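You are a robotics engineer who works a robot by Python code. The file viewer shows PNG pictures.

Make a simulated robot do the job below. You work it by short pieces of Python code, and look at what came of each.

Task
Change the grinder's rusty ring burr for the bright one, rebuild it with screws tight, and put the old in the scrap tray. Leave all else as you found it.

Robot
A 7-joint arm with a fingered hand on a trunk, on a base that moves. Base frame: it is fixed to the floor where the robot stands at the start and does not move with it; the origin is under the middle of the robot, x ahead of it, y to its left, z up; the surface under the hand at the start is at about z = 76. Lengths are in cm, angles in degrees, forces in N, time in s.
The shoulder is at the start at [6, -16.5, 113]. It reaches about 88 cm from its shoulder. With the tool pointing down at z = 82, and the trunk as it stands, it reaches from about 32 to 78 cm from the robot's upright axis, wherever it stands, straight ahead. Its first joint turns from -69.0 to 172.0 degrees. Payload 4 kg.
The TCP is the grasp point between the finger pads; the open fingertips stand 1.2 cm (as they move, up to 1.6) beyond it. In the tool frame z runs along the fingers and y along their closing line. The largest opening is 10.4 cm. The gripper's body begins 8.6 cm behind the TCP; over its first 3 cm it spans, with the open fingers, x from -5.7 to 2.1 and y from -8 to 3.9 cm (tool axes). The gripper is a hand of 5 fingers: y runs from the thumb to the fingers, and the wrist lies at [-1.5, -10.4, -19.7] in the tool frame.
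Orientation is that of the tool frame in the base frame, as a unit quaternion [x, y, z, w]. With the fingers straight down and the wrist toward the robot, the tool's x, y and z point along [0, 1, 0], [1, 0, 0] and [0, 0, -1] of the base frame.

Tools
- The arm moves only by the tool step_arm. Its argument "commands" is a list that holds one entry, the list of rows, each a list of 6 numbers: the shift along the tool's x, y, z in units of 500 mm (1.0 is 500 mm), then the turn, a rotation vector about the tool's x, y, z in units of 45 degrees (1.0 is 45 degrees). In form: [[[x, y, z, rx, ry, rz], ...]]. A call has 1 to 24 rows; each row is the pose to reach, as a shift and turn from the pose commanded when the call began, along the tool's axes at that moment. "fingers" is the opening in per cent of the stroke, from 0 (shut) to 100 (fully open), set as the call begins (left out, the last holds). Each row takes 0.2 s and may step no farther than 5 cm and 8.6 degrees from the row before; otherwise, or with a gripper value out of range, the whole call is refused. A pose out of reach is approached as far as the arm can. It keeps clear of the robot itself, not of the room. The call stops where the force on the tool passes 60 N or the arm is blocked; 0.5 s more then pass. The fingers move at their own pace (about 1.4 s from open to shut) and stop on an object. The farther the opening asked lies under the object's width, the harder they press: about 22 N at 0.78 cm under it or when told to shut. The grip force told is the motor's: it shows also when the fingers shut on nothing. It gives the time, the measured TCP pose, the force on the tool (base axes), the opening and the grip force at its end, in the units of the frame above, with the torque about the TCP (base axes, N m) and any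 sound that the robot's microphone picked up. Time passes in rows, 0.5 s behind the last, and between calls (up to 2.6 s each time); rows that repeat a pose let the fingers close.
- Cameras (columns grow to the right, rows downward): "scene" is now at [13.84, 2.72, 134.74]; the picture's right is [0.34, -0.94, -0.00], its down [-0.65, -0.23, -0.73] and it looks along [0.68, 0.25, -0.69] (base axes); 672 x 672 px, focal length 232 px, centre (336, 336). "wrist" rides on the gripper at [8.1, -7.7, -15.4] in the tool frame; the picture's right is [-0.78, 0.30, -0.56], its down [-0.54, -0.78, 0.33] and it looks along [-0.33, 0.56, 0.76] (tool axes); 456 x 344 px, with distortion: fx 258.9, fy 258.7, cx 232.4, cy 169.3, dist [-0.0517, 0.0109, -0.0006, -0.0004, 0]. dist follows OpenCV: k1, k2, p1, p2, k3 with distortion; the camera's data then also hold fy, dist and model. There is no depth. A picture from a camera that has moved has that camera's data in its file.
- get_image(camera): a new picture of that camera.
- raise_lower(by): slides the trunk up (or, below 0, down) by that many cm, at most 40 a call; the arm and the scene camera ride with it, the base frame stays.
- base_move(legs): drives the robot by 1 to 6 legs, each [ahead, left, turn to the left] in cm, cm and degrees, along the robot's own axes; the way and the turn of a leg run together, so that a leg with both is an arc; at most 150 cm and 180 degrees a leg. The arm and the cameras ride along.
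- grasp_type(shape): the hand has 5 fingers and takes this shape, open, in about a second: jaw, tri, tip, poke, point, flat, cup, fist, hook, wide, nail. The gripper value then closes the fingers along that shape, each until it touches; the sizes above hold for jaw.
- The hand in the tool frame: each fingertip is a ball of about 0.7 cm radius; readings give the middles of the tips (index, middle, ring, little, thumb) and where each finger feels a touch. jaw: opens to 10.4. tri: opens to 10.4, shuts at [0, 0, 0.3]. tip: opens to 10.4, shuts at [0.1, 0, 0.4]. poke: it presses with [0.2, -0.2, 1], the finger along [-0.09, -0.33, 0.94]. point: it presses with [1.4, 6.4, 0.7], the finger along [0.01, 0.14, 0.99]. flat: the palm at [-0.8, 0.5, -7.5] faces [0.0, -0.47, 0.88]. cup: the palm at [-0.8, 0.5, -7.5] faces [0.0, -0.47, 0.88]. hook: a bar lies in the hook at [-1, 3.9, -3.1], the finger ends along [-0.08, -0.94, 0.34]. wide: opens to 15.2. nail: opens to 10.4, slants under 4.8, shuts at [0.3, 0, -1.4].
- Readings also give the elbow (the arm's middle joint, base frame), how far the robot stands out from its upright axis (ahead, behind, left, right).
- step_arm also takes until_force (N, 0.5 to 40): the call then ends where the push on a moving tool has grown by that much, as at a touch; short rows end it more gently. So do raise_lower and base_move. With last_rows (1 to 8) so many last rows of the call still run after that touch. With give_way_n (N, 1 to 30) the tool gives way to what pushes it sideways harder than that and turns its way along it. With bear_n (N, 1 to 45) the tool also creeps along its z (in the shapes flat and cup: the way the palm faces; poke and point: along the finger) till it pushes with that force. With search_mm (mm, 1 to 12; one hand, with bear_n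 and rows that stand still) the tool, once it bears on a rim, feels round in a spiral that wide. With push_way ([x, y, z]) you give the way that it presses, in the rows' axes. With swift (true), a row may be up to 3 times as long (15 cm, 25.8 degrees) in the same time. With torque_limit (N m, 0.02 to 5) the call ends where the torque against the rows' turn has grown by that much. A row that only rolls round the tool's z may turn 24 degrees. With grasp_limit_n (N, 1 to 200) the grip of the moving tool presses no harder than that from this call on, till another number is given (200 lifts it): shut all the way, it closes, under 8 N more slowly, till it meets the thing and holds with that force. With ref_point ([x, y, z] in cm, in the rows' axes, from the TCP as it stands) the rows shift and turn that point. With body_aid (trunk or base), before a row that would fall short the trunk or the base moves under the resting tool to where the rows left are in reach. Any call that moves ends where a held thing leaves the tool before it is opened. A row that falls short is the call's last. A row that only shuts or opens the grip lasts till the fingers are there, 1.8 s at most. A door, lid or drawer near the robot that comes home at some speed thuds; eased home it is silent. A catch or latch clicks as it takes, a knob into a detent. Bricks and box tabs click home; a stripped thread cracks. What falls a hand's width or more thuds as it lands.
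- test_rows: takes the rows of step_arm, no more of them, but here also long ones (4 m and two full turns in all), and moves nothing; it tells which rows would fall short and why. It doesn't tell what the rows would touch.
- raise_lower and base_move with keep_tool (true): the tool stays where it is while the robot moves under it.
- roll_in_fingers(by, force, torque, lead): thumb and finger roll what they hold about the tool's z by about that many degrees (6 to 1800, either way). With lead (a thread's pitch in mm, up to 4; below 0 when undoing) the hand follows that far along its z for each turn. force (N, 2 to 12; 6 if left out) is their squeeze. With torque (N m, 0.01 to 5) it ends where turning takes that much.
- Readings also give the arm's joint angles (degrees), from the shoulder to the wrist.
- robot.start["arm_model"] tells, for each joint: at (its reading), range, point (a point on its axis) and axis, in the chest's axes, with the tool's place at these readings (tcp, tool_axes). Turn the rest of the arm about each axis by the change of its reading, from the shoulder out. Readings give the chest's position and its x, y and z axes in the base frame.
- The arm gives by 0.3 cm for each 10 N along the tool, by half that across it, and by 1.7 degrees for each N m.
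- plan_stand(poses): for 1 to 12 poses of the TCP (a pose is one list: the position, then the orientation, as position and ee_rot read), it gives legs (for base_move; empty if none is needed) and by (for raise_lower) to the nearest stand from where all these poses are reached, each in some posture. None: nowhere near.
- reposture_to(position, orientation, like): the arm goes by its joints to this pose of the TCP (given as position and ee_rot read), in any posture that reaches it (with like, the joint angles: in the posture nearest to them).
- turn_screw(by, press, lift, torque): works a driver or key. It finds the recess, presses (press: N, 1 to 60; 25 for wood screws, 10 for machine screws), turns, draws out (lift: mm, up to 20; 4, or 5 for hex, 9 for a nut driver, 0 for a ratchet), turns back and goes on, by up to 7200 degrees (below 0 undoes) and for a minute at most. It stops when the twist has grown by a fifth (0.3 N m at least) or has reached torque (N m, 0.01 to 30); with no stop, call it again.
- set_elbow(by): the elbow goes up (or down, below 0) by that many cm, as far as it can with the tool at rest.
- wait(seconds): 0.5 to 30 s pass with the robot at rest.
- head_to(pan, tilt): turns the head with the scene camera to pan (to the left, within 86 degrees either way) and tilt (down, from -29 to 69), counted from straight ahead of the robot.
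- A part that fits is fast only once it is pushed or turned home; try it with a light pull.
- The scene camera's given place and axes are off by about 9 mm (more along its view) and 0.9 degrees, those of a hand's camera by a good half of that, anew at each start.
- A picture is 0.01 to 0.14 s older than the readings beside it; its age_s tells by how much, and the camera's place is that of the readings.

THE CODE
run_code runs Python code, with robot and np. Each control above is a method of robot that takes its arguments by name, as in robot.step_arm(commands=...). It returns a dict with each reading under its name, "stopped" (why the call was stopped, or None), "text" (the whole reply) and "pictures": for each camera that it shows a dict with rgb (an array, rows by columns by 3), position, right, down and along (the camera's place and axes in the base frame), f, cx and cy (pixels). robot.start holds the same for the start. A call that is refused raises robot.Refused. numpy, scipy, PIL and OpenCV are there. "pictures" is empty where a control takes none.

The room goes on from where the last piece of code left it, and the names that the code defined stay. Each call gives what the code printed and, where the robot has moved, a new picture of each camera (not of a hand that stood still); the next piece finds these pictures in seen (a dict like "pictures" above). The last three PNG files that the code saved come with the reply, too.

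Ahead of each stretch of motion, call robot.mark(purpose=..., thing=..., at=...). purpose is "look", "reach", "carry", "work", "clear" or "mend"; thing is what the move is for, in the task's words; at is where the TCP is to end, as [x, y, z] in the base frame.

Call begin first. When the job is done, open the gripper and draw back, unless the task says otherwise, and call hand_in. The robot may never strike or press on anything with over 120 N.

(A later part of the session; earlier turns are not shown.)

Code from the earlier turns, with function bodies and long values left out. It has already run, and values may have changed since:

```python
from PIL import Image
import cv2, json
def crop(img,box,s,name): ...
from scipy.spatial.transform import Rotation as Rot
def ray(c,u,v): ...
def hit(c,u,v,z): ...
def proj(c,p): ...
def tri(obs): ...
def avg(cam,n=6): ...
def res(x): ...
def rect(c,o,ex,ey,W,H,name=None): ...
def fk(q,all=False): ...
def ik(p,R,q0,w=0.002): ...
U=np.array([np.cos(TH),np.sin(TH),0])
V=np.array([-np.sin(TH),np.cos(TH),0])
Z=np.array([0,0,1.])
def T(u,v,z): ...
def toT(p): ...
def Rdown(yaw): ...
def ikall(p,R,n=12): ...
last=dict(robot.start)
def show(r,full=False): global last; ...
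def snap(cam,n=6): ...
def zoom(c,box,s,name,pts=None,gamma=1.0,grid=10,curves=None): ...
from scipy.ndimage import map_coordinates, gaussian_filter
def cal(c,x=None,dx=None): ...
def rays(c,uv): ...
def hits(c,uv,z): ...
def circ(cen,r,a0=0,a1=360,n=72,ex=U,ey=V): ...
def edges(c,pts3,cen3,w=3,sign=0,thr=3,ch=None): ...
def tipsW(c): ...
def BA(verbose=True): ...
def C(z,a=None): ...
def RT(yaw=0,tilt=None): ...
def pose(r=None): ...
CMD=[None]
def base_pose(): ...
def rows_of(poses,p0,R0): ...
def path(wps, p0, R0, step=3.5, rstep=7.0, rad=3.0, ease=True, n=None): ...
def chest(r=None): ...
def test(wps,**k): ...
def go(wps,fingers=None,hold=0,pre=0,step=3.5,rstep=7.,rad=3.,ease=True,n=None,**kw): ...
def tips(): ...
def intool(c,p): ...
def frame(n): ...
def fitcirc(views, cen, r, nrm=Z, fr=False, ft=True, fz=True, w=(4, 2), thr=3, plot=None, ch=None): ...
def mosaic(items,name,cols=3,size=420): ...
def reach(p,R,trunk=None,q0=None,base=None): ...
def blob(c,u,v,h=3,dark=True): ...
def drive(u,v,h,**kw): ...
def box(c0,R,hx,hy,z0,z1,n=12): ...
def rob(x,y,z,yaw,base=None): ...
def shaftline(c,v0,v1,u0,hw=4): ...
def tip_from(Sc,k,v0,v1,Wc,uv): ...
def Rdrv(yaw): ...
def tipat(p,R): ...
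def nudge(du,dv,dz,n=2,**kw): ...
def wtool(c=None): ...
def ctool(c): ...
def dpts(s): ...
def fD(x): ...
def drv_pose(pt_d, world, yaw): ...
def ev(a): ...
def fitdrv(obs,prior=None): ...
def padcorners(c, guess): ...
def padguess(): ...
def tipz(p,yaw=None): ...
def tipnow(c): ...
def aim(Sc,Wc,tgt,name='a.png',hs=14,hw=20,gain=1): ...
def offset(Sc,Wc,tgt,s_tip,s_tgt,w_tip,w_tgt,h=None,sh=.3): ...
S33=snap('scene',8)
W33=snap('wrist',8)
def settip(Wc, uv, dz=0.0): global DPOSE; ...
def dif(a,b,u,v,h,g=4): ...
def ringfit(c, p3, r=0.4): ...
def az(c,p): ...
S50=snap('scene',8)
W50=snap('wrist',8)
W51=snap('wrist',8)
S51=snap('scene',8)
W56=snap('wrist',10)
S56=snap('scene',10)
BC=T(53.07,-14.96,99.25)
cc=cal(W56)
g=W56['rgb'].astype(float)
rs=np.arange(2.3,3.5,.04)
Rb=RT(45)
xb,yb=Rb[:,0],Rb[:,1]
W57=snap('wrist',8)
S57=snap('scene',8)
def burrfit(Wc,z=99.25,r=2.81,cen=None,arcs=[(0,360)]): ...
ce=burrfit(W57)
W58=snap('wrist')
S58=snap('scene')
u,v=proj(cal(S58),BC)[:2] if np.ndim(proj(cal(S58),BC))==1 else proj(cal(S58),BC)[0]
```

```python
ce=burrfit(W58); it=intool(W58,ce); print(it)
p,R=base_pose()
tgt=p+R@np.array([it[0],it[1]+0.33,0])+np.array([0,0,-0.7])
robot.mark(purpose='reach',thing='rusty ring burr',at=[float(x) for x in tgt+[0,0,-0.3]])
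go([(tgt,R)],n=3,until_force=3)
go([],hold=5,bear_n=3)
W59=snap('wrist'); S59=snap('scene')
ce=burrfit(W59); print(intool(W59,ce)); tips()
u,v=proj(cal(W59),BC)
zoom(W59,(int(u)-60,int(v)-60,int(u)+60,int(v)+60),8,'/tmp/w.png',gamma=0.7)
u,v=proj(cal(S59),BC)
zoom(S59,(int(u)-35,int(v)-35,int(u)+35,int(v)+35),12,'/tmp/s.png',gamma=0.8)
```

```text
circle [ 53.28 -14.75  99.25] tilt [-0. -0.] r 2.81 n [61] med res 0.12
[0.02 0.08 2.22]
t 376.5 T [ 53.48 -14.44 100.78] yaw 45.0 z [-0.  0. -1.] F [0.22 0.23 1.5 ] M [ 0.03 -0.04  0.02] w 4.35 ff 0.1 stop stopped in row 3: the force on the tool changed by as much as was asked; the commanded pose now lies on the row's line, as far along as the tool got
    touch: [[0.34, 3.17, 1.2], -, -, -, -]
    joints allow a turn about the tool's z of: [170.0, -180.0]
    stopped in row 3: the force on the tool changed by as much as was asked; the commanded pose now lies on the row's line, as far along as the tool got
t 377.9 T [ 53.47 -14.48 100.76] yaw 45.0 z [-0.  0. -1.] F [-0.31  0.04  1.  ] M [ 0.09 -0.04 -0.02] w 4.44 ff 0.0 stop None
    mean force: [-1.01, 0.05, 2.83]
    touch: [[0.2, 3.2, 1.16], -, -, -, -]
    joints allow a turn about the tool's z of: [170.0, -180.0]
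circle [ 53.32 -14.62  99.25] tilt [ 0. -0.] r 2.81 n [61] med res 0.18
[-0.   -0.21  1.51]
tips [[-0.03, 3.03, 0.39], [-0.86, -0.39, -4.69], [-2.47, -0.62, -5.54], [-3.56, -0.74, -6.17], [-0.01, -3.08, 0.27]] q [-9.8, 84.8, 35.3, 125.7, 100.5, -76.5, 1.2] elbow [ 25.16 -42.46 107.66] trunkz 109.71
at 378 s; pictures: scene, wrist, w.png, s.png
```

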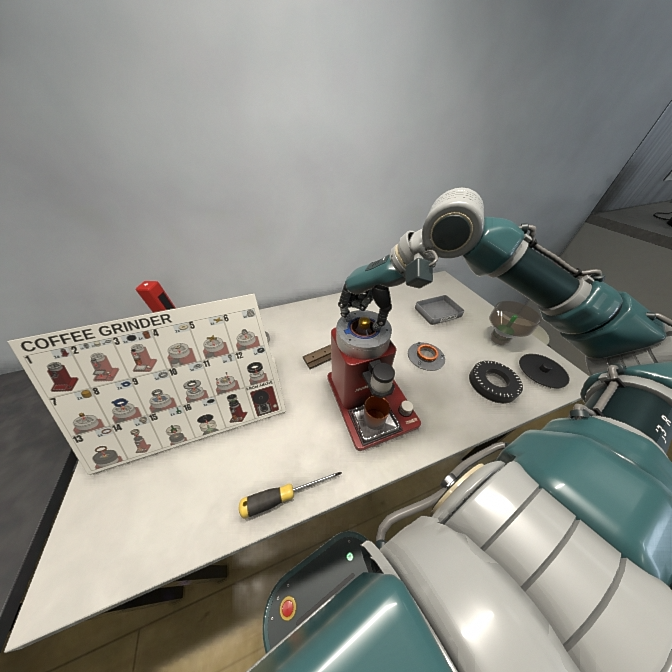

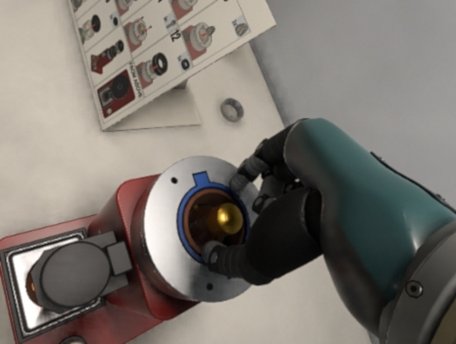

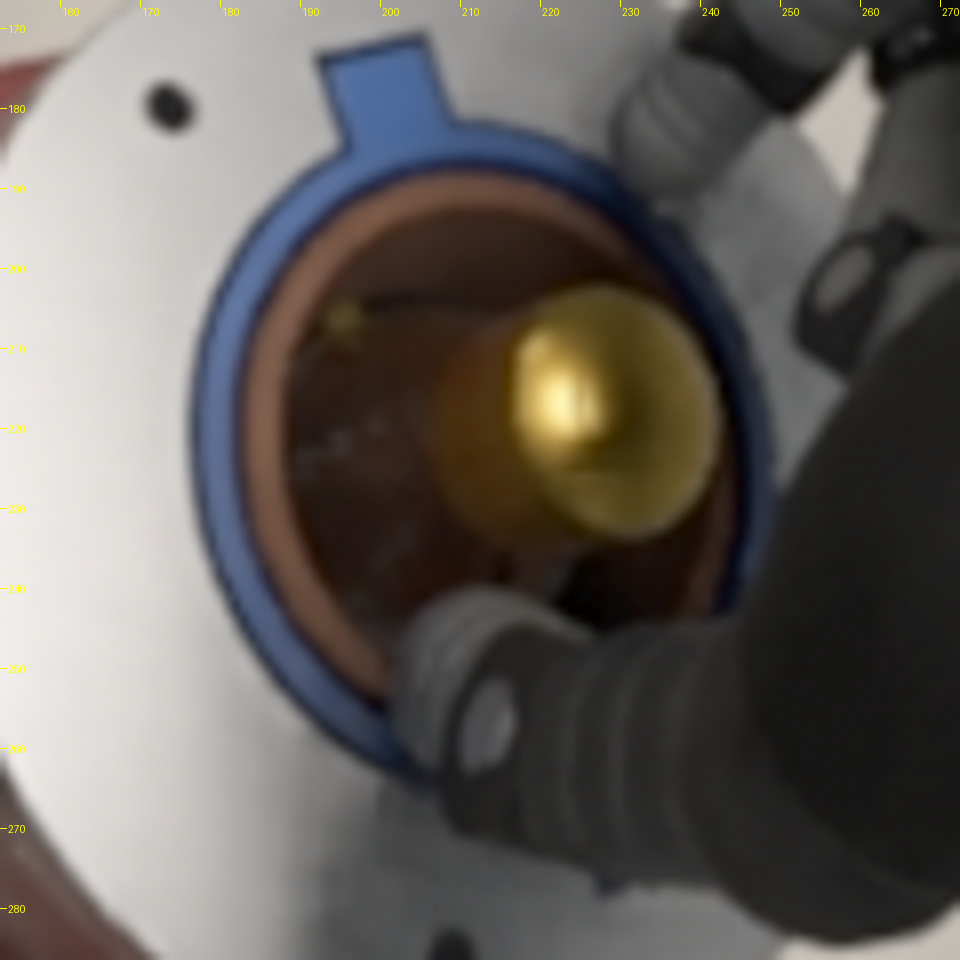

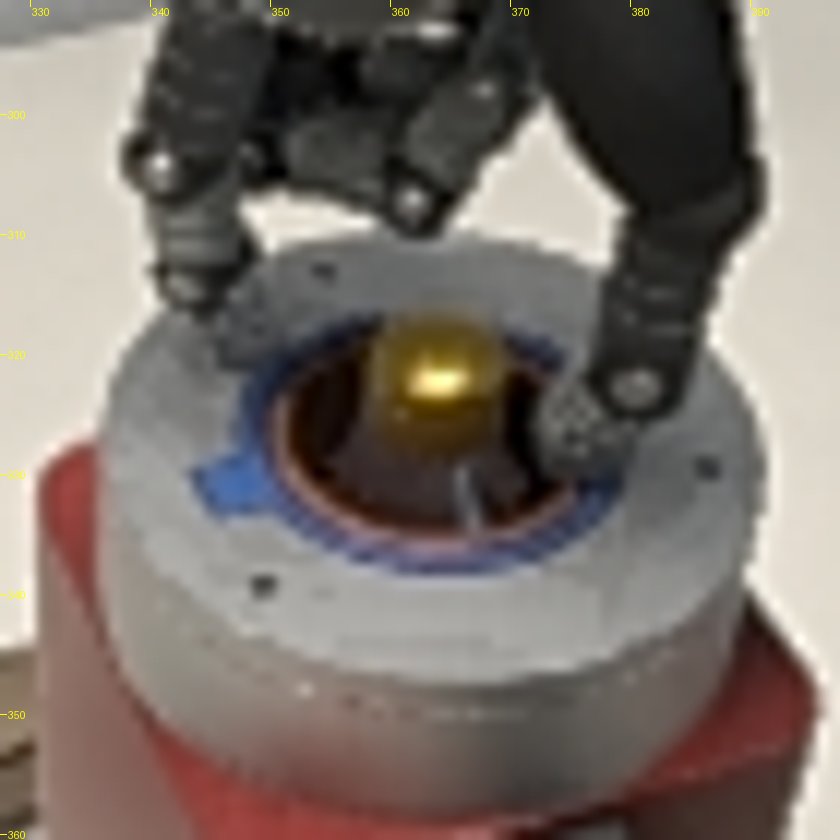

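```python
p,R=pose()
robot.mark(purpose='reach',thing='rusty ring burr',at=[float(x) for x in p+[0,0,-0.1]])
R2=R@Rot.from_euler('x',-1.6,degrees=True).as_matrix()
p2=p+R@np.array([0.1,-0.05,0.08])
go([(p2,R2)],n=2,hold=3,bear_n=4)
tips()
W60=snap('wrist'); S60=snap('scene')
ce=burrfit(W60,z=99.6,r=2.75); print(intool(W60,ce))
u,v=proj(cal(W60),BC)
zoom(W60,(int(u)-60,int(v)-60,int(u)+60,int(v)+60),8,'/tmp/w.png',gamma=0.7)
u,v=proj(cal(S60),BC)
zoom(S60,(int(u)-35,int(v)-35,int(u)+35,int(v)+35),12,'/tmp/s.png',gamma=0.8)
```

```text
t 379.2 T [ 53.5  -14.42 100.69] yaw 44.8 z [ 0.03  0.03 -1.  ] F [ 0.56 -0.93  3.2 ] M [ 0.05 -0.05  0.02] w 4.58 ff 0.0 stop None
    mean force: [0.51, -0.89, 3.55]
    touch: [[0.44, 3.22, 1.16], -, -, -, [-0.25, -3.34, 1.1]]
    joints allow a turn about the tool's z of: [170.0, -180.0]
tips [[-0.03, 3.03, 0.39], [-0.86, -0.39, -4.69], [-2.47, -0.62, -5.54], [-3.56, -0.74, -6.17], [-0.01, -3.08, 0.27]] q [-9.6, 82.1, 36.1, 126.8, 99.0, -76.8, 1.1] elbow [ 25.01 -42.4  106.15] trunkz 109.72
circle [ 53.04 -14.74  99.6 ] tilt [-0. -0.] r 2.75 n [51] med res 0.21
[ 0.09 -0.59  1.07]
at 379 s; pictures: scene, wrist, w.png, s.png
```

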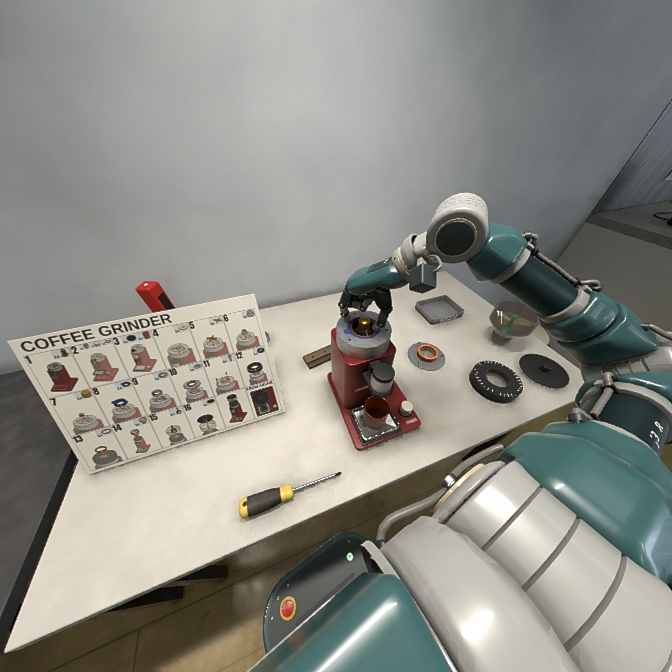

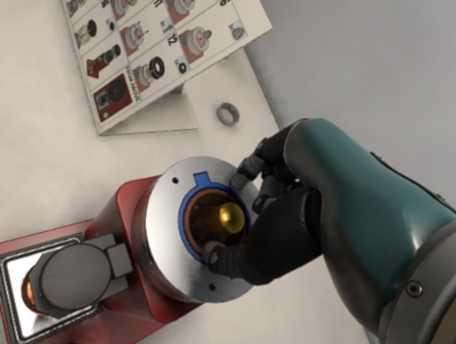

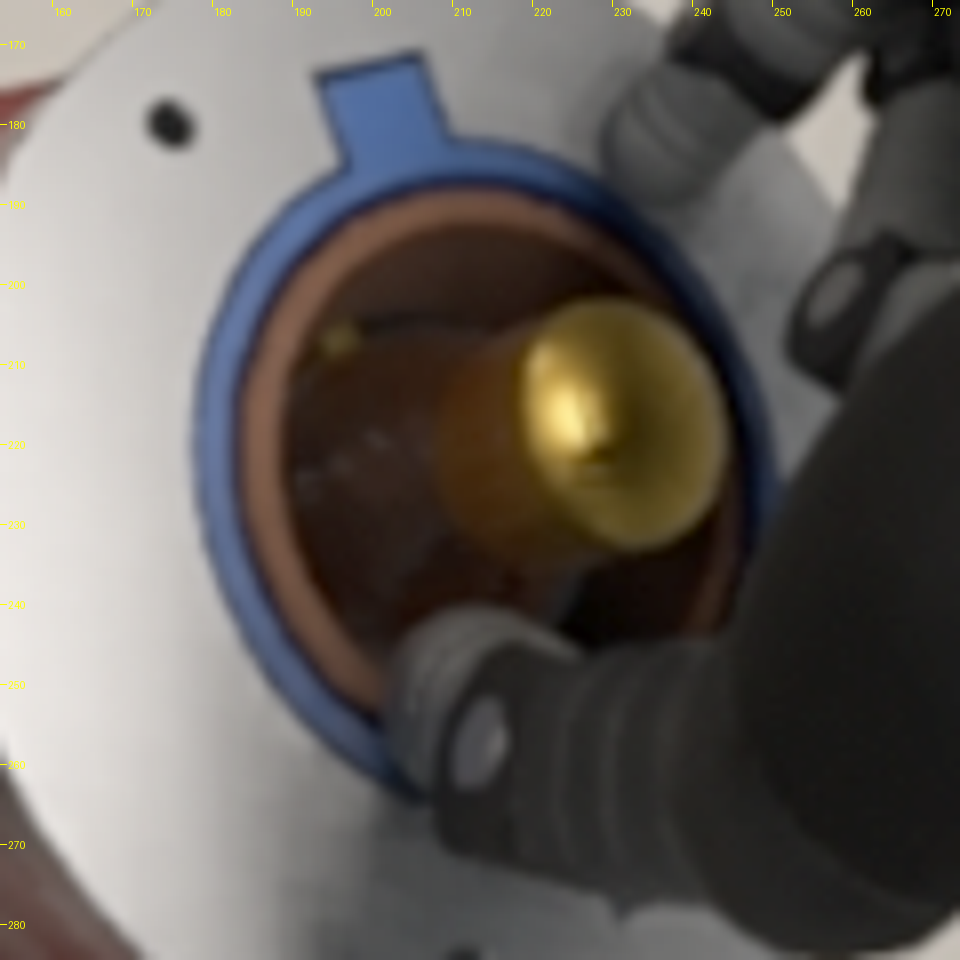

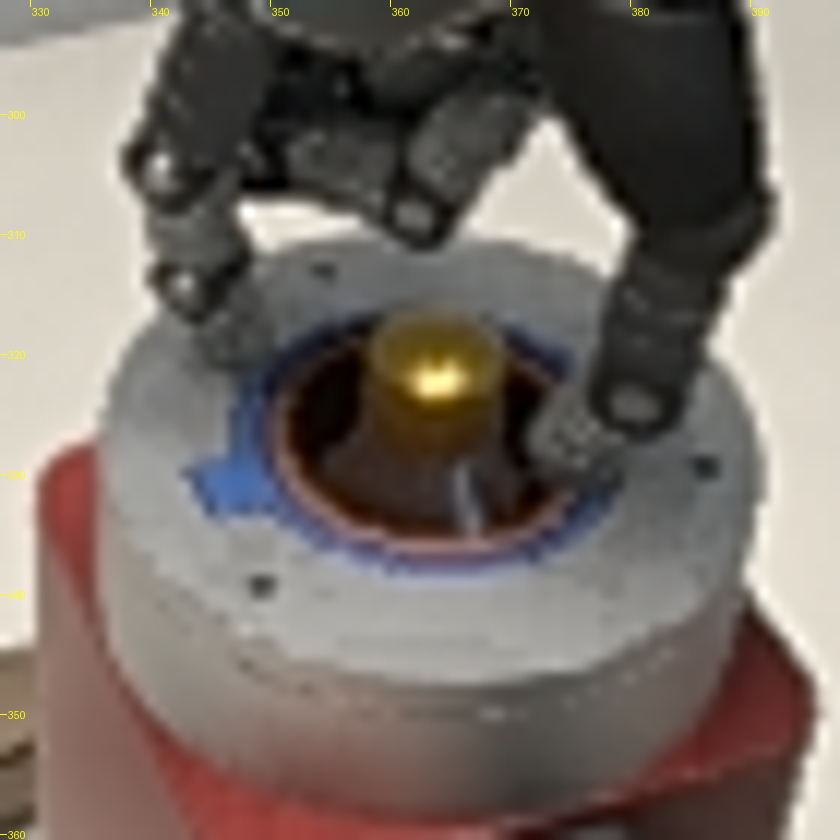

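```python
p,R=pose()
tg=p+R@np.array([0.0,-0.5,0]); tg[2]=p[2]
robot.mark(purpose='reach',thing='rusty ring burr',at=[float(x) for x in tg])
CMD[0]=None
go([(p+(tg-p)*0.5+[0,0,0.2],R),(tg+[0,0,0.05],R)],n=3,rad=0.1,ease=False)
go([],hold=4,bear_n=4)
W61=snap('wrist'); ce=burrfit(W61,z=99.6,r=2.75); print(intool(W61,ce)); tips()
```

```text
t 380.3 T [ 53.24 -14.7  100.74] yaw 45.0 z [ 0.02  0.03 -1.  ] F [0.95 1.77 1.4 ] M [ 0.03  0.01 -0.02] w 4.43 ff 0.1 stop None
    touch: [-, -, -, -, [0.33, -3.16, 1.1]]
    joints allow a turn about the tool's z of: [170.0, -180.0]
t 381.6 T [ 53.27 -14.69 100.74] yaw 44.8 z [ 0.02  0.03 -1.  ] F [2.93 2.93 4.1 ] M [0.   0.   0.04] w 4.45 ff 0.1 stop None
    mean force: [1.62, 3.11, 3.83]
    touch: [[-0.01, 2.84, 1.13], -, -, -, [0.41, -3.11, 1.05]]
    joints allow a turn about the tool's z of: [170.0, -180.0]
circle [ 52.84 -14.79  99.6 ] tilt [-0.  0.] r 2.75 n [48] med res 0.26
[ 0.22 -0.42  1.13]
tips [[0.02, 2.97, 0.36], [-0.86, -0.39, -4.69], [-2.47, -0.62, -5.54], [-3.56, -0.74, -6.17], [-0.02, -2.84, 0.29]] q [-9.4, 80.6, 37.1, 127.0, 98.9, -78.5, 0.7] elbow [ 25.08 -42.47 104.89] trunkz 109.67
at 382 s; pictures: scene, wrist
```

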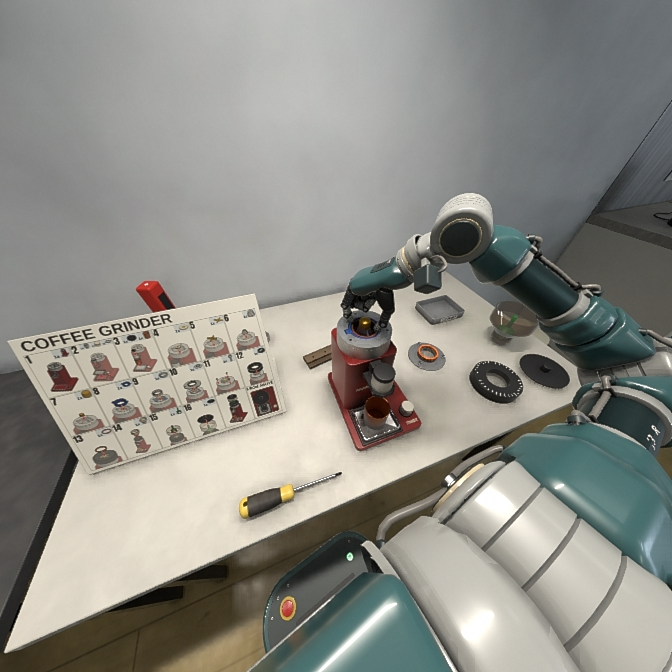

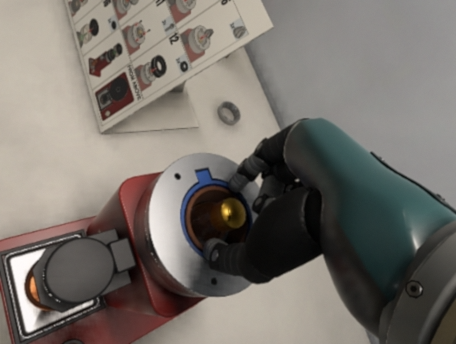

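```python
p,R=pose()
tg=p+R@np.array([0.1,-0.25,0]); tg[2]=p[2]
robot.mark(purpose='reach',thing='rusty ring burr',at=[float(x) for x in tg])
CMD[0]=None
go([(tg,R)],n=3,ease=False,hold=5,fingers=28,bear_n=4,grasp_limit_n=6)
W62=snap('wrist'); S62=snap('scene'); ce=burrfit(W62,z=99.6,r=2.75); print(intool(W62,ce)); tips()
u,v=proj(cal(W62),BC)
zoom(W62,(int(u)-60,int(v)-60,int(u)+60,int(v)+60),8,'/tmp/w.png',gamma=0.7)
u,v=proj(cal(S62),BC)
zoom(S62,(int(u)-35,int(v)-35,int(u)+35,int(v)+35),12,'/tmp/s.png',gamma=0.8)
```

```text
t 382.9 T [ 52.98 -14.75 100.6 ] yaw 44.9 z [ 0.02  0.03 -1.  ] F [3.12 4.5  0.8 ] M [ 0.08 -0.08  0.04] w 3.64 ff 6.0 stop stopped in row 5: the held thing left the tool; the commanded pose is now the measured one
    mean force: [0.63, 1.94, 3.26]
    touch: [[0.07, 2.96, 1.19], -, -, -, [0.01, -1.1, 0.14]]
    joints allow a turn about the tool's z of: [170.0, -180.0]
    stopped in row 5: the held thing left the tool; the commanded pose is now the measured one
circle [ 52.92 -14.77  99.6 ] tilt [-0. -0.] r 2.75 n [48] med res 0.22
[ 0.02 -0.09  1.  ]
tips [[0.01, 2.8, 0.34], [-0.92, -0.45, -5.39], [-2.57, -0.77, -6.18], [-3.6, -0.71, -6.64], [0.08, -1.92, 0.05]] q [-9.3, 80.0, 37.4, 127.2, 98.9, -79.1, 0.6] elbow [ 24.83 -41.9  104.7 ] trunkz 109.67
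at 390 s; pictures: scene, wrist, w.png, s.png
```

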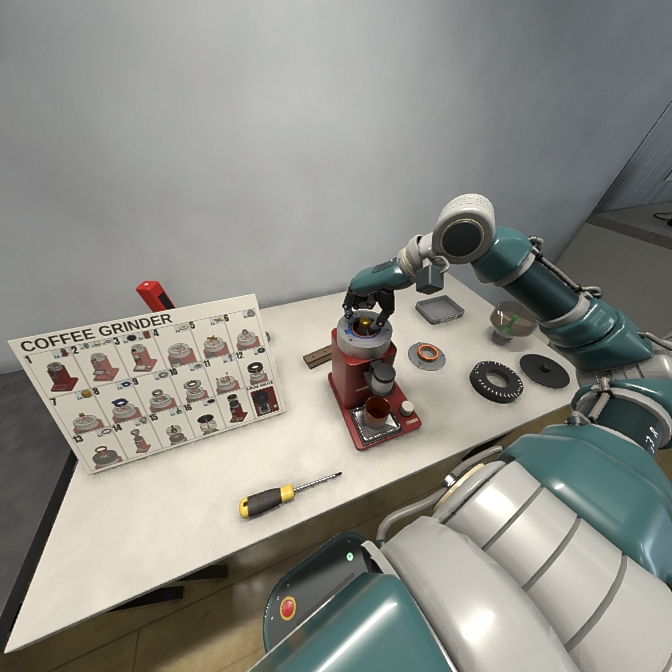

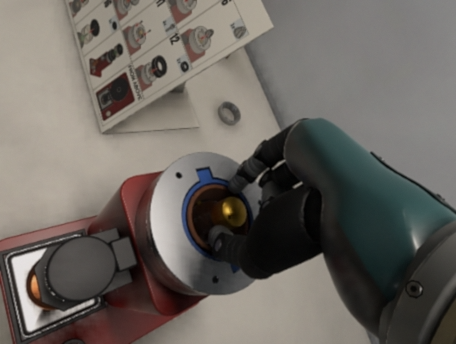

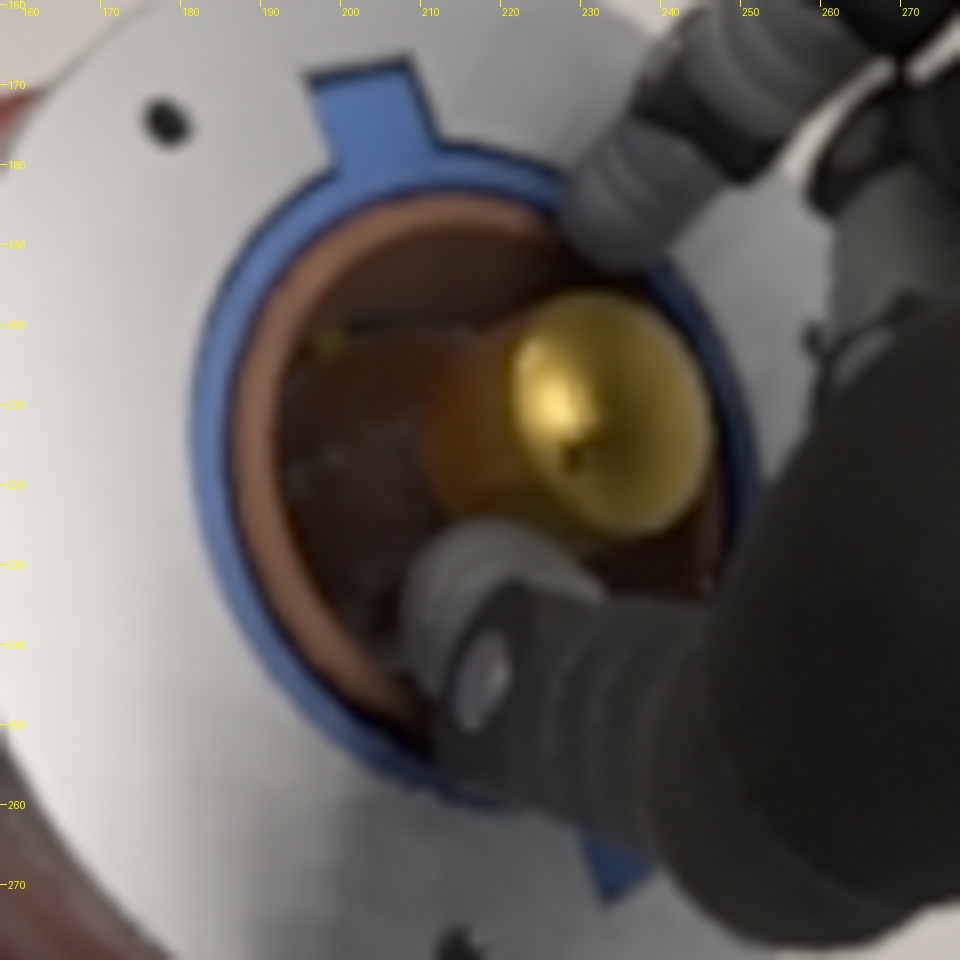

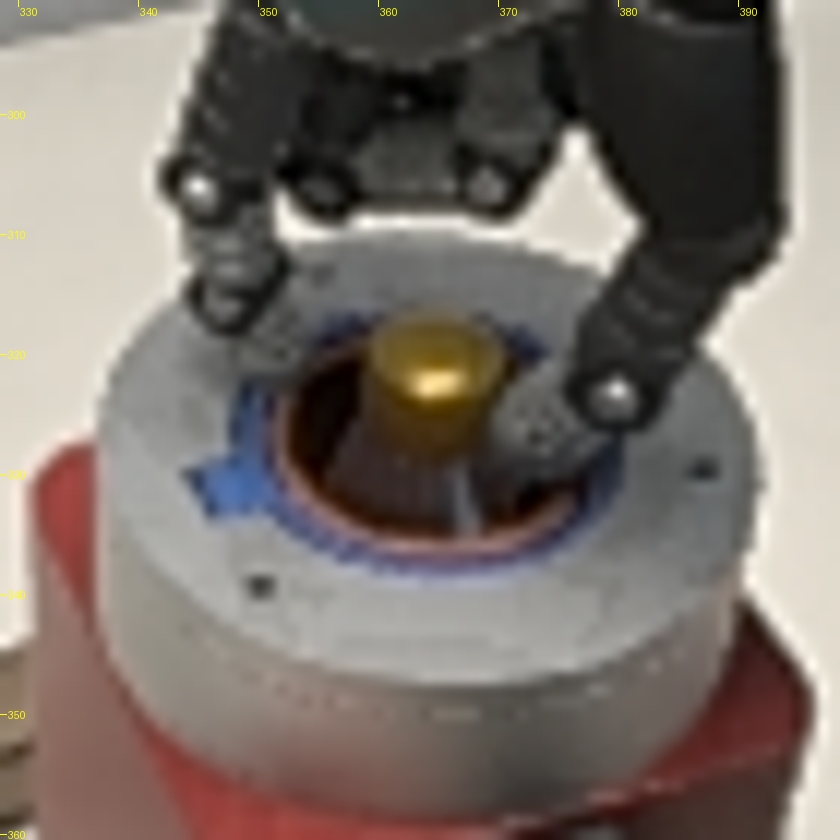

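```python
p,R=pose()
robot.mark(purpose='work',thing='rusty ring burr',at=[float(x) for x in p+[0,0,0.3]])
CMD[0]=None
show(robot.wait(seconds=0.5)); tips()
go([(p+[0,0,0.3],R)],n=3,ease=False,hold=2)
W63=snap('wrist'); S63=snap('scene'); ce=burrfit(W63,z=99.6,r=2.75); print(intool(W63,ce)); tips()
u,v=proj(cal(W63),BC)
zoom(W63,(int(u)-60,int(v)-60,int(u)+60,int(v)+60),8,'/tmp/w.png',gamma=0.7)
u,v=proj(cal(S63),BC)
zoom(S63,(int(u)-35,int(v)-35,int(u)+35,int(v)+35),12,'/tmp/s.png',gamma=0.8)
```

```text
t 391.5 T [ 52.97 -14.76 100.6 ] yaw 44.9 z [ 0.03  0.03 -1.  ] F [3.64 5.36 0.3 ] M [ 0.05 -0.07  0.02] w 3.55 ff 5.5 stop None
    mean force: [1.26, 6.09, 0.62]
    touch: [[-0.08, 2.92, 1.12], -, -, -, [0.0, -1.04, 0.18]]
tips [[0.01, 2.8, 0.34], [-0.85, -0.23, -5.87], [-2.49, -0.43, -6.61], [-3.71, -0.66, -6.97], [0.08, -1.92, 0.05]] q [-9.3, 79.9, 37.4, 127.2, 98.9, -79.1, 0.6] elbow [ 24.9  -41.97 104.84] trunkz 109.67
t 392.9 T [ 53.07 -14.72 100.95] yaw 44.9 z [ 0.02  0.03 -1.  ] F [ 2.9   4.27 -1.7 ] M [ 0.02 -0.04  0.  ] w 3.5 ff 5.8 stop None
    mean force: [1.97, 5.86, -1.1]
    touch: [[0.05, 2.96, 1.23], -, -, -, [0.0, -1.1, 0.22]]
    joints allow a turn about the tool's z of: [170.0, -180.0]
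circle [ 52.86 -14.9   99.6 ] tilt [-0. -0.] r 2.75 n [44] med res 0.22
[ 0.02 -0.31  1.34]
tips [[0.01, 2.8, 0.34], [-0.85, -0.23, -5.87], [-2.49, -0.43, -6.61], [-3.71, -0.66, -6.97], [0.08, -1.92, 0.05]] q [-9.1, 80.4, 37.4, 127.1, 99.2, -79.2, 0.8] elbow [ 24.94 -41.87 105.01] trunkz 109.67
at 400 s; pictures: scene, wrist, w.png, s.png
```

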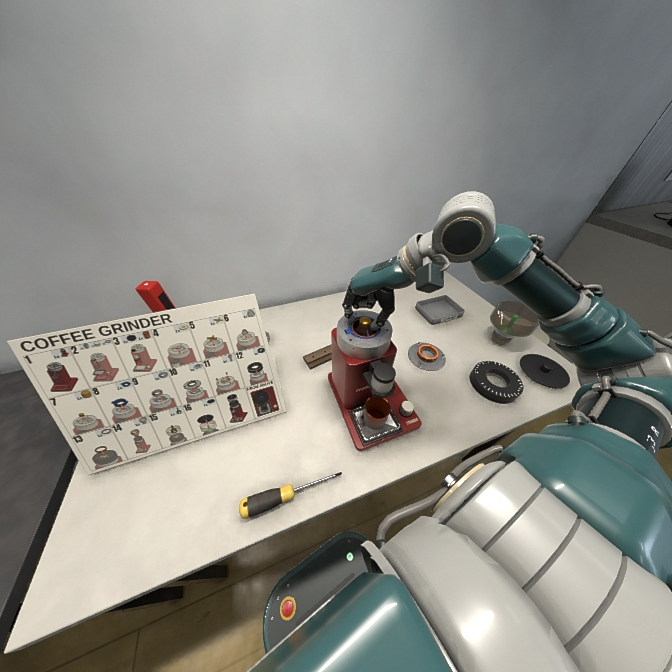

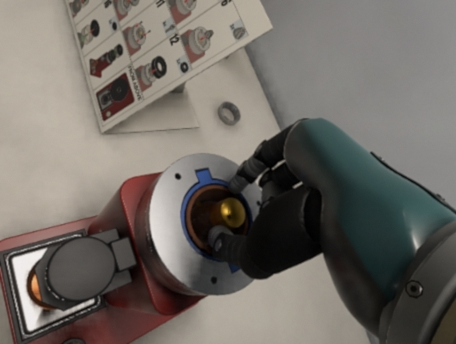

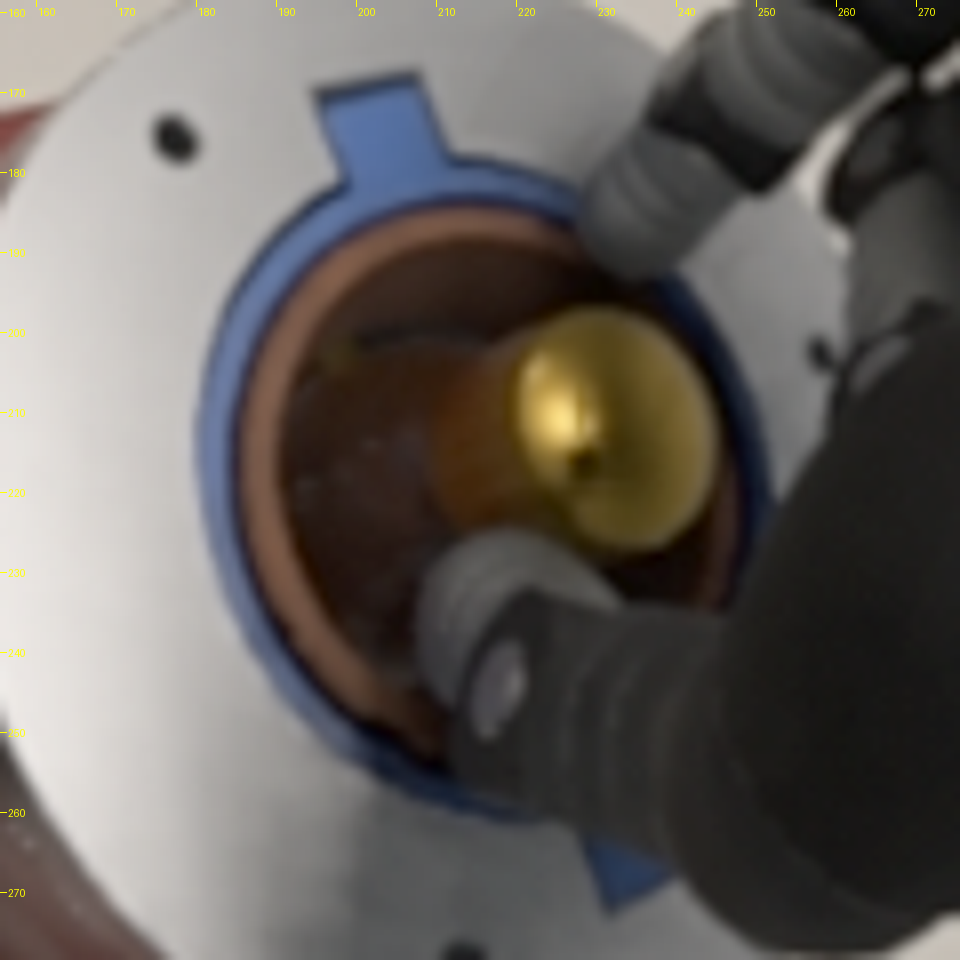

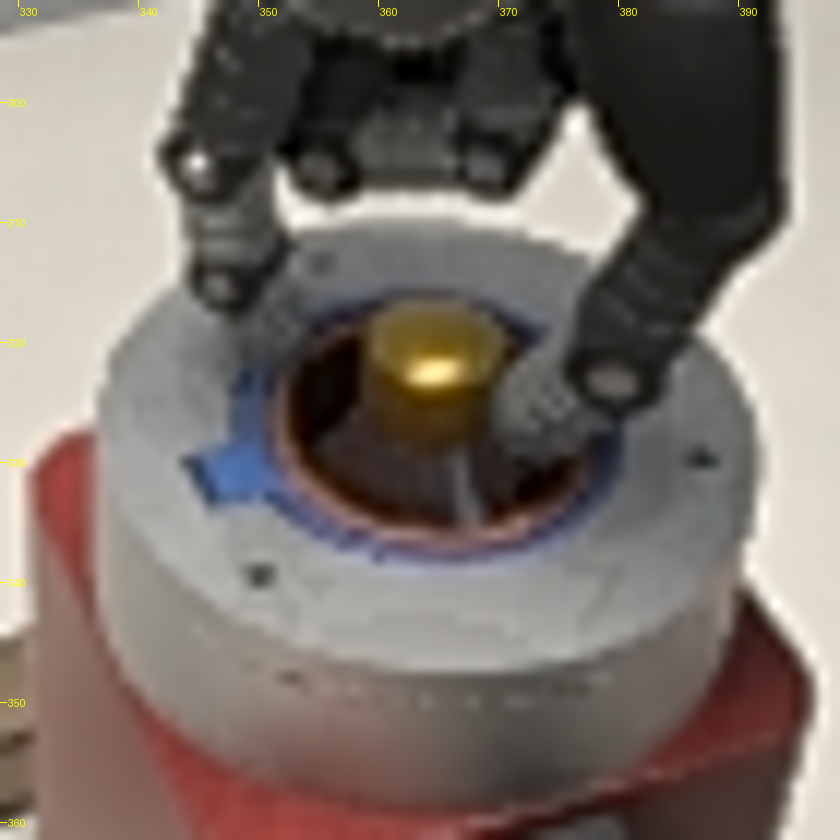

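```python
def rect(c,cen,half=4.5,res=0.012,gamma=0.6):
    cc=cal(c); n=int(2*half/res); g=(np.arange(n)-n/2)*res
    A,B=np.meshgrid(g,g)
    P=cen+(-B[...,None])*U+(-A[...,None])*V
    uv=proj(cc,P.reshape(-1,3)).reshape(n,n,2).astype(np.float32)
    im=cv2.remap(c['rgb'],uv[...,0],uv[...,1],cv2.INTER_CUBIC)
    return ((im/255.)**gamma*255).clip(0,255).astype(np.uint8)
import cv2
ims=[]
for c in (W58,W62,W63):
    ce=burrfit(c,z=99.6,r=2.75)
    ims.append(rect(c,ce,half=3.9,res=0.012))
Image.fromarray(np.hstack(ims)).save('/tmp/w.png')
```

```text
circle [ 53.05 -14.75  99.6 ] tilt [-0. -0.] r 2.75 n [62] med res 0.15
circle [ 52.92 -14.77  99.6 ] tilt [-0. -0.] r 2.75 n [48] med res 0.22
circle [ 52.86 -14.9   99.6 ] tilt [-0. -0.] r 2.75 n [44] med res 0.22
at 400 s; pictures: w.png
```

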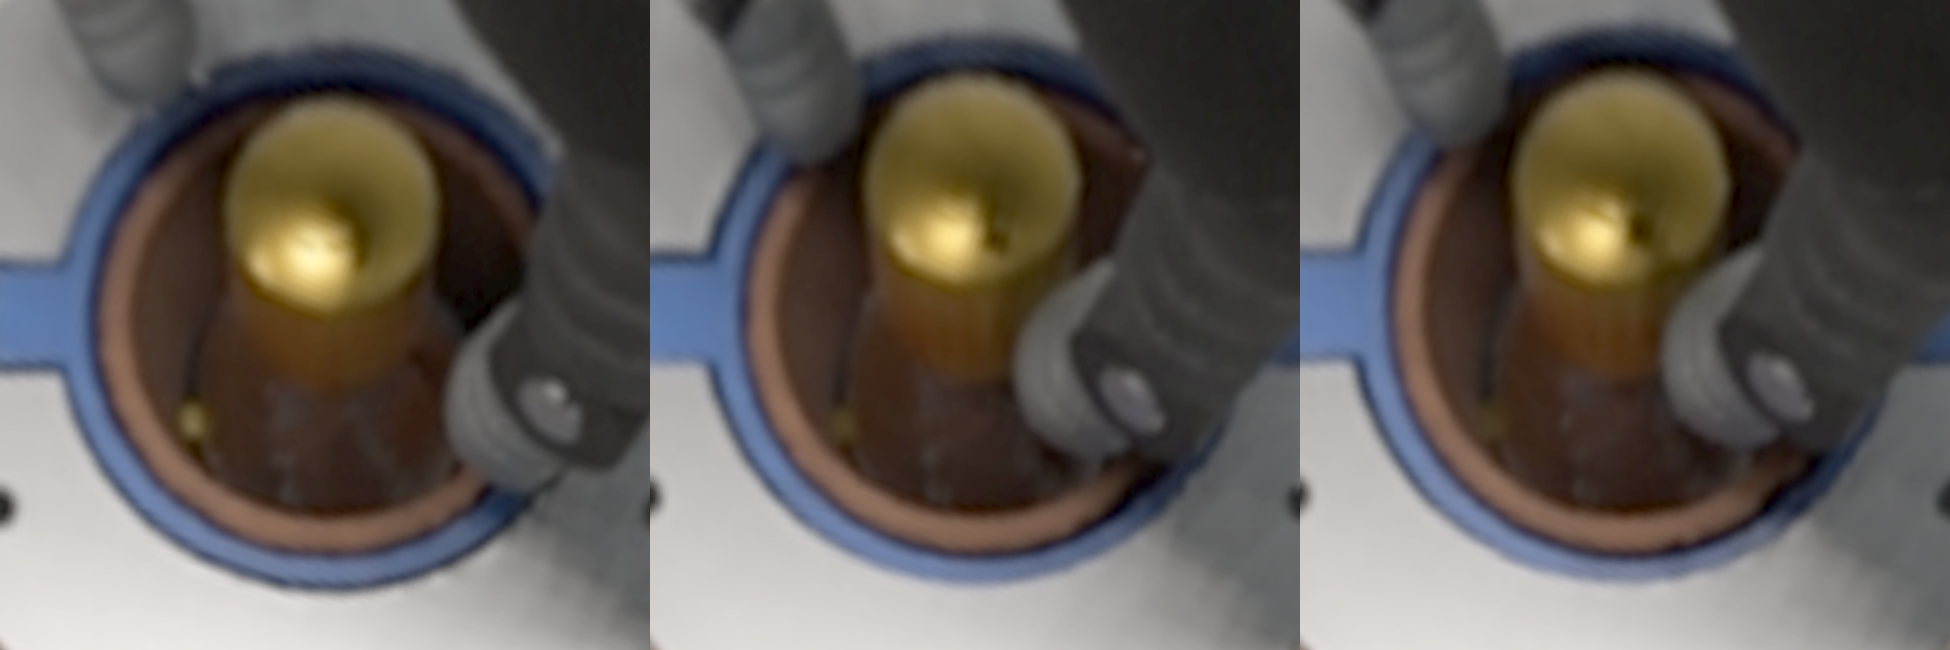

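```python
def rect2(c,cen,half=6.2,res=0.02): return rect(c,cen,half,res,1.0)
cen=T(53.05,-14.8,99.6)
R58,R62,R63=[rect2(c,cen) for c in (W58,W62,W63)]
n=R58.shape[0]; g=(np.arange(n)-n/2)*0.02; A,B=np.meshgrid(g,g); rr=np.hypot(A,B); ang=np.degrees(np.arctan2(-A,-B))
mask=((rr>4.35)&(rr<6.1)&((ang>65)|(ang<-150))).astype(np.uint8)
out=[]
for Rk in (R58,R62,R63):
    wm=np.eye(2,3,dtype=np.float32)
    a=cv2.cvtColor(R58,cv2.COLOR_RGB2GRAY).astype(np.float32); b=cv2.cvtColor(Rk,cv2.COLOR_RGB2GRAY).astype(np.float32)
    a=cv2.GaussianBlur(a,(0,0),2)-cv2.GaussianBlur(a,(0,0),12); b=cv2.GaussianBlur(b,(0,0),2)-cv2.GaussianBlur(b,(0,0),12)
    _,wm=cv2.findTransformECC(a,b,wm,cv2.MOTION_TRANSLATION,(3,200,1e-6),mask,1)
    print(wm[:,2]*0.02)
    o=cv2.warpAffine(Rk,wm,(n,n),flags=cv2.INTER_CUBIC+cv2.WARP_INVERSE_MAP)
    o=((o/255.)**0.6*255).astype(np.uint8).copy()
    for r_ in (2.75,3.25): 
        for a_ in np.radians(np.arange(0,360,6)): cv2.circle(o,(int(n/2+r_/0.02*np.cos(a_)),int(n/2+r_/0.02*np.sin(a_))),1,(0,255,0),-1)
    out.append(o)
Image.fromarray(np.hstack(out)).save('/tmp/w.png')
Image.fromarray(np.hstack([cv2.resize(o[110:400,70:360],None,fx=2.2,fy=2.2,interpolation=cv2.INTER_CUBIC) for o in out])).save('/tmp/s.png')
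```

```text
[0. 0.]
[-0.01  0.01]
[0.08 0.05]
at 400 s; pictures: w.png, s.png
```

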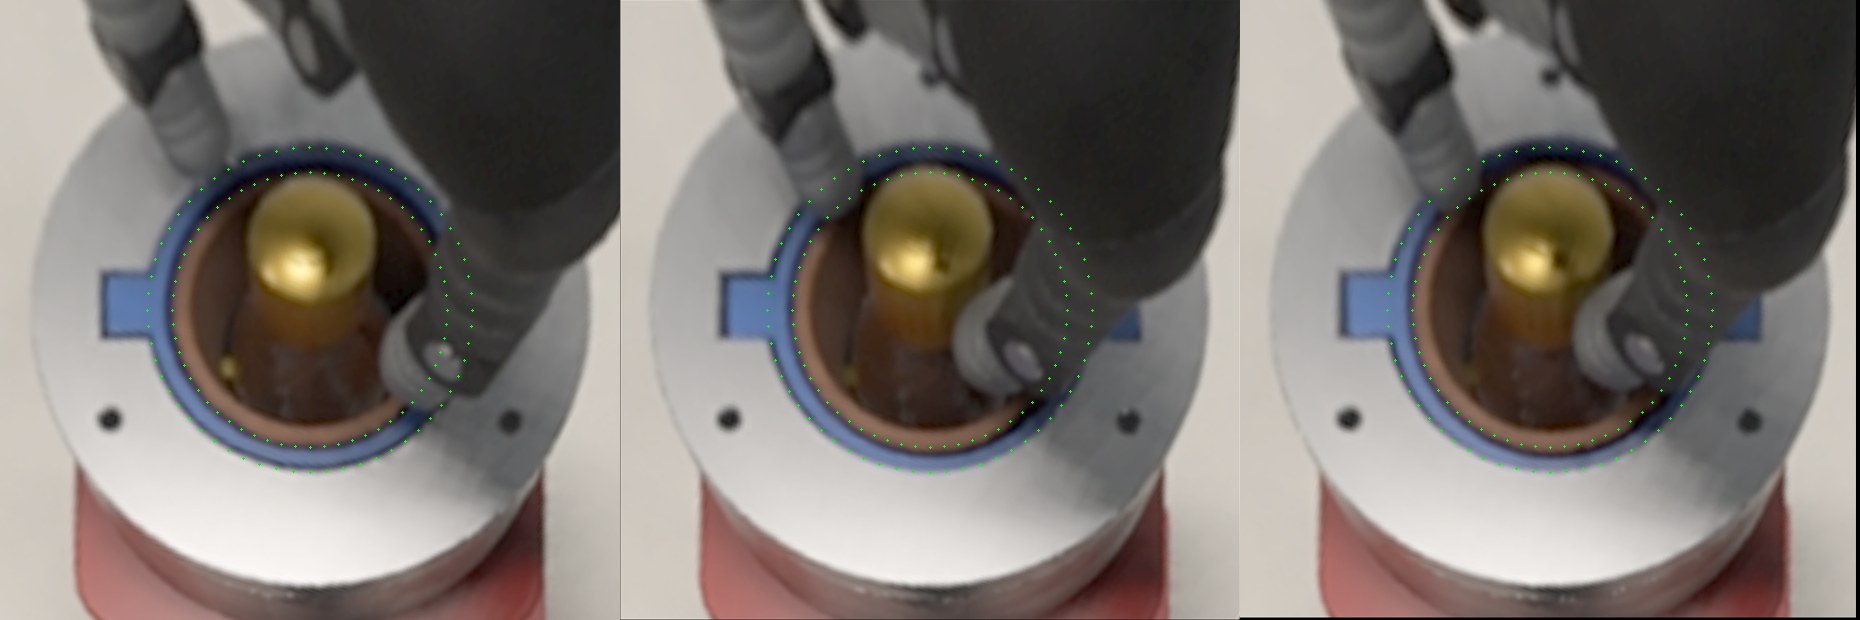

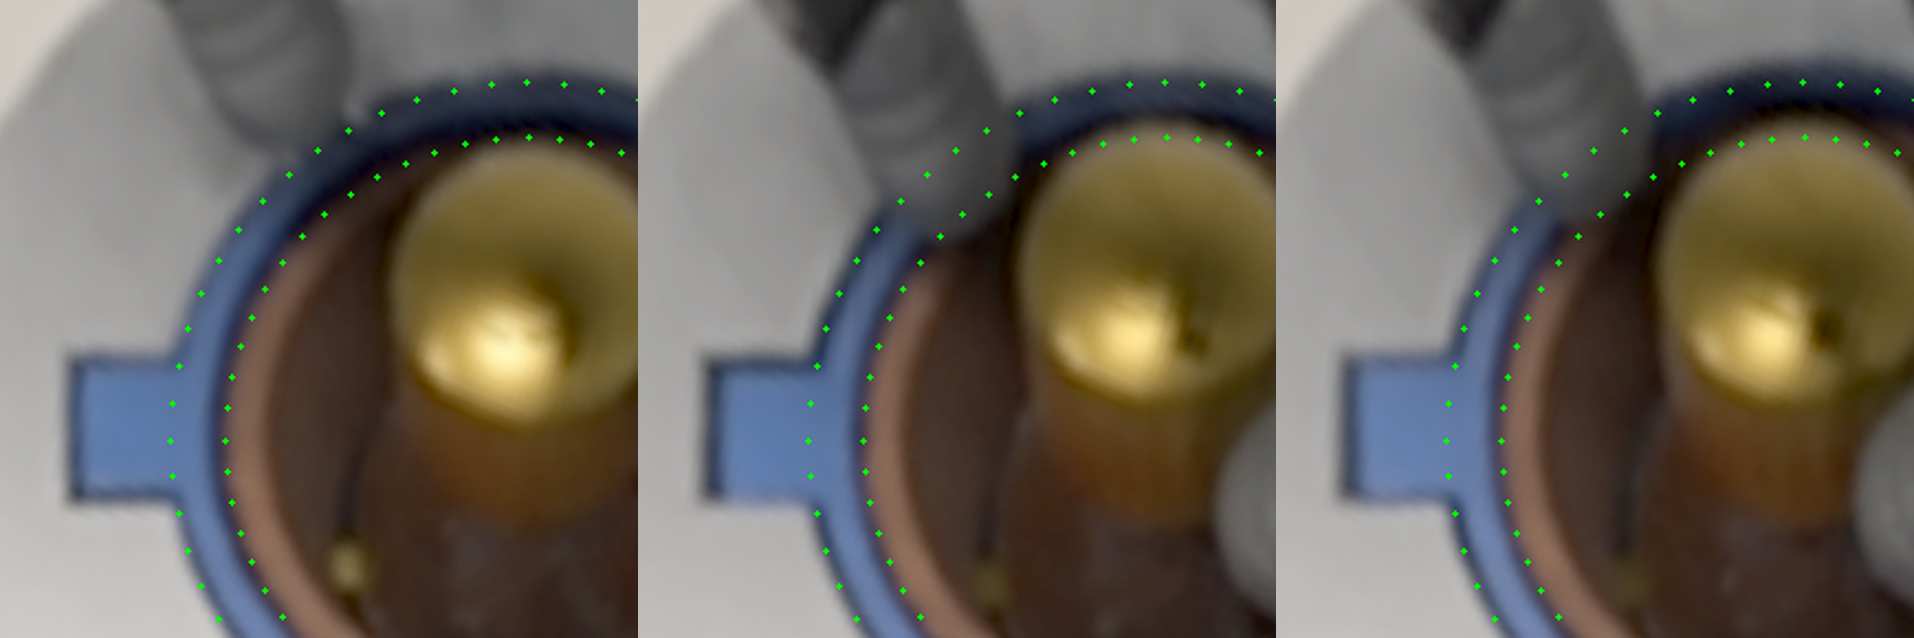

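```python
p62,R62_=W62['tcp'],W62['R']
yv=R62_[:,1].copy(); yv[2]=0; yv/=np.linalg.norm(yv)
robot.mark(purpose='mend',thing='rusty ring burr',at=[float(x) for x in p62-0.1*yv+[0,0,0.35]])
go([(p62+0.3*yv+[0,0,0.4],R62_)],n=2,hold=1,fingers=39.5,grasp_limit_n=200)
go([(p62-0.1*yv+[0,0,0.42],R62_)],n=2)
W64=snap('wrist'); S64=snap('scene'); ce=burrfit(W64,z=99.6,r=2.75); print(intool(W64,ce)); tips()
def rshow(cs,name,half=4.2,res=0.012,rs=(2.75,3.22)):
    out=[]
    for c in cs:
        ce=burrfit(c,z=99.6,r=2.75); o=rect(c,ce,half,res,0.6).copy(); n=o.shape[0]
        for r_ in rs:
            for a_ in np.radians(np.arange(0,360,6)): cv2.circle(o,(int(n/2+r_/res*np.cos(a_)),int(n/2+r_/res*np.sin(a_))),1,(0,255,0),-1)
        out.append(o)
    Image.fromarray(np.hstack(out)).save(name)
rshow([W64],'/tmp/w.png')
```

```text
t 402.0 T [ 53.1  -14.69 101.11] yaw 44.9 z [ 0.02  0.02 -1.  ] F [-0.45  0.21 -0.8 ] M [-0.02 -0.01  0.  ] w 3.89 ff 0.0 stop None
    joints allow a turn about the tool's z of: [170.0, -180.0]
t 402.7 T [ 52.79 -14.83 101.1 ] yaw 44.9 z [ 0.02  0.03 -1.  ] F [0.31 0.19 0.2 ] M [ 0.   -0.02  0.01] w 3.9 ff 0.1 stop None
    joints allow a turn about the tool's z of: [170.0, -180.0]
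circle [ 52.99 -14.93  99.6 ] tilt [-0. -0.] r 2.75 n [65] med res 0.19
[-0.22  0.03  1.5 ]
tips [[0.13, 2.83, 0.39], [-0.94, -0.33, -4.75], [-2.47, -0.71, -5.55], [-3.62, -0.73, -6.22], [-0.04, -2.79, 0.4]] q [-8.9, 80.7, 37.5, 127.0, 99.5, -79.4, 0.9] elbow [ 24.98 -42.23 105.1 ] trunkz 109.73
circle [ 52.99 -14.93  99.6 ] tilt [-0. -0.] r 2.75 n [65] med res 0.19
at 403 s; pictures: scene, wrist, w.png
```

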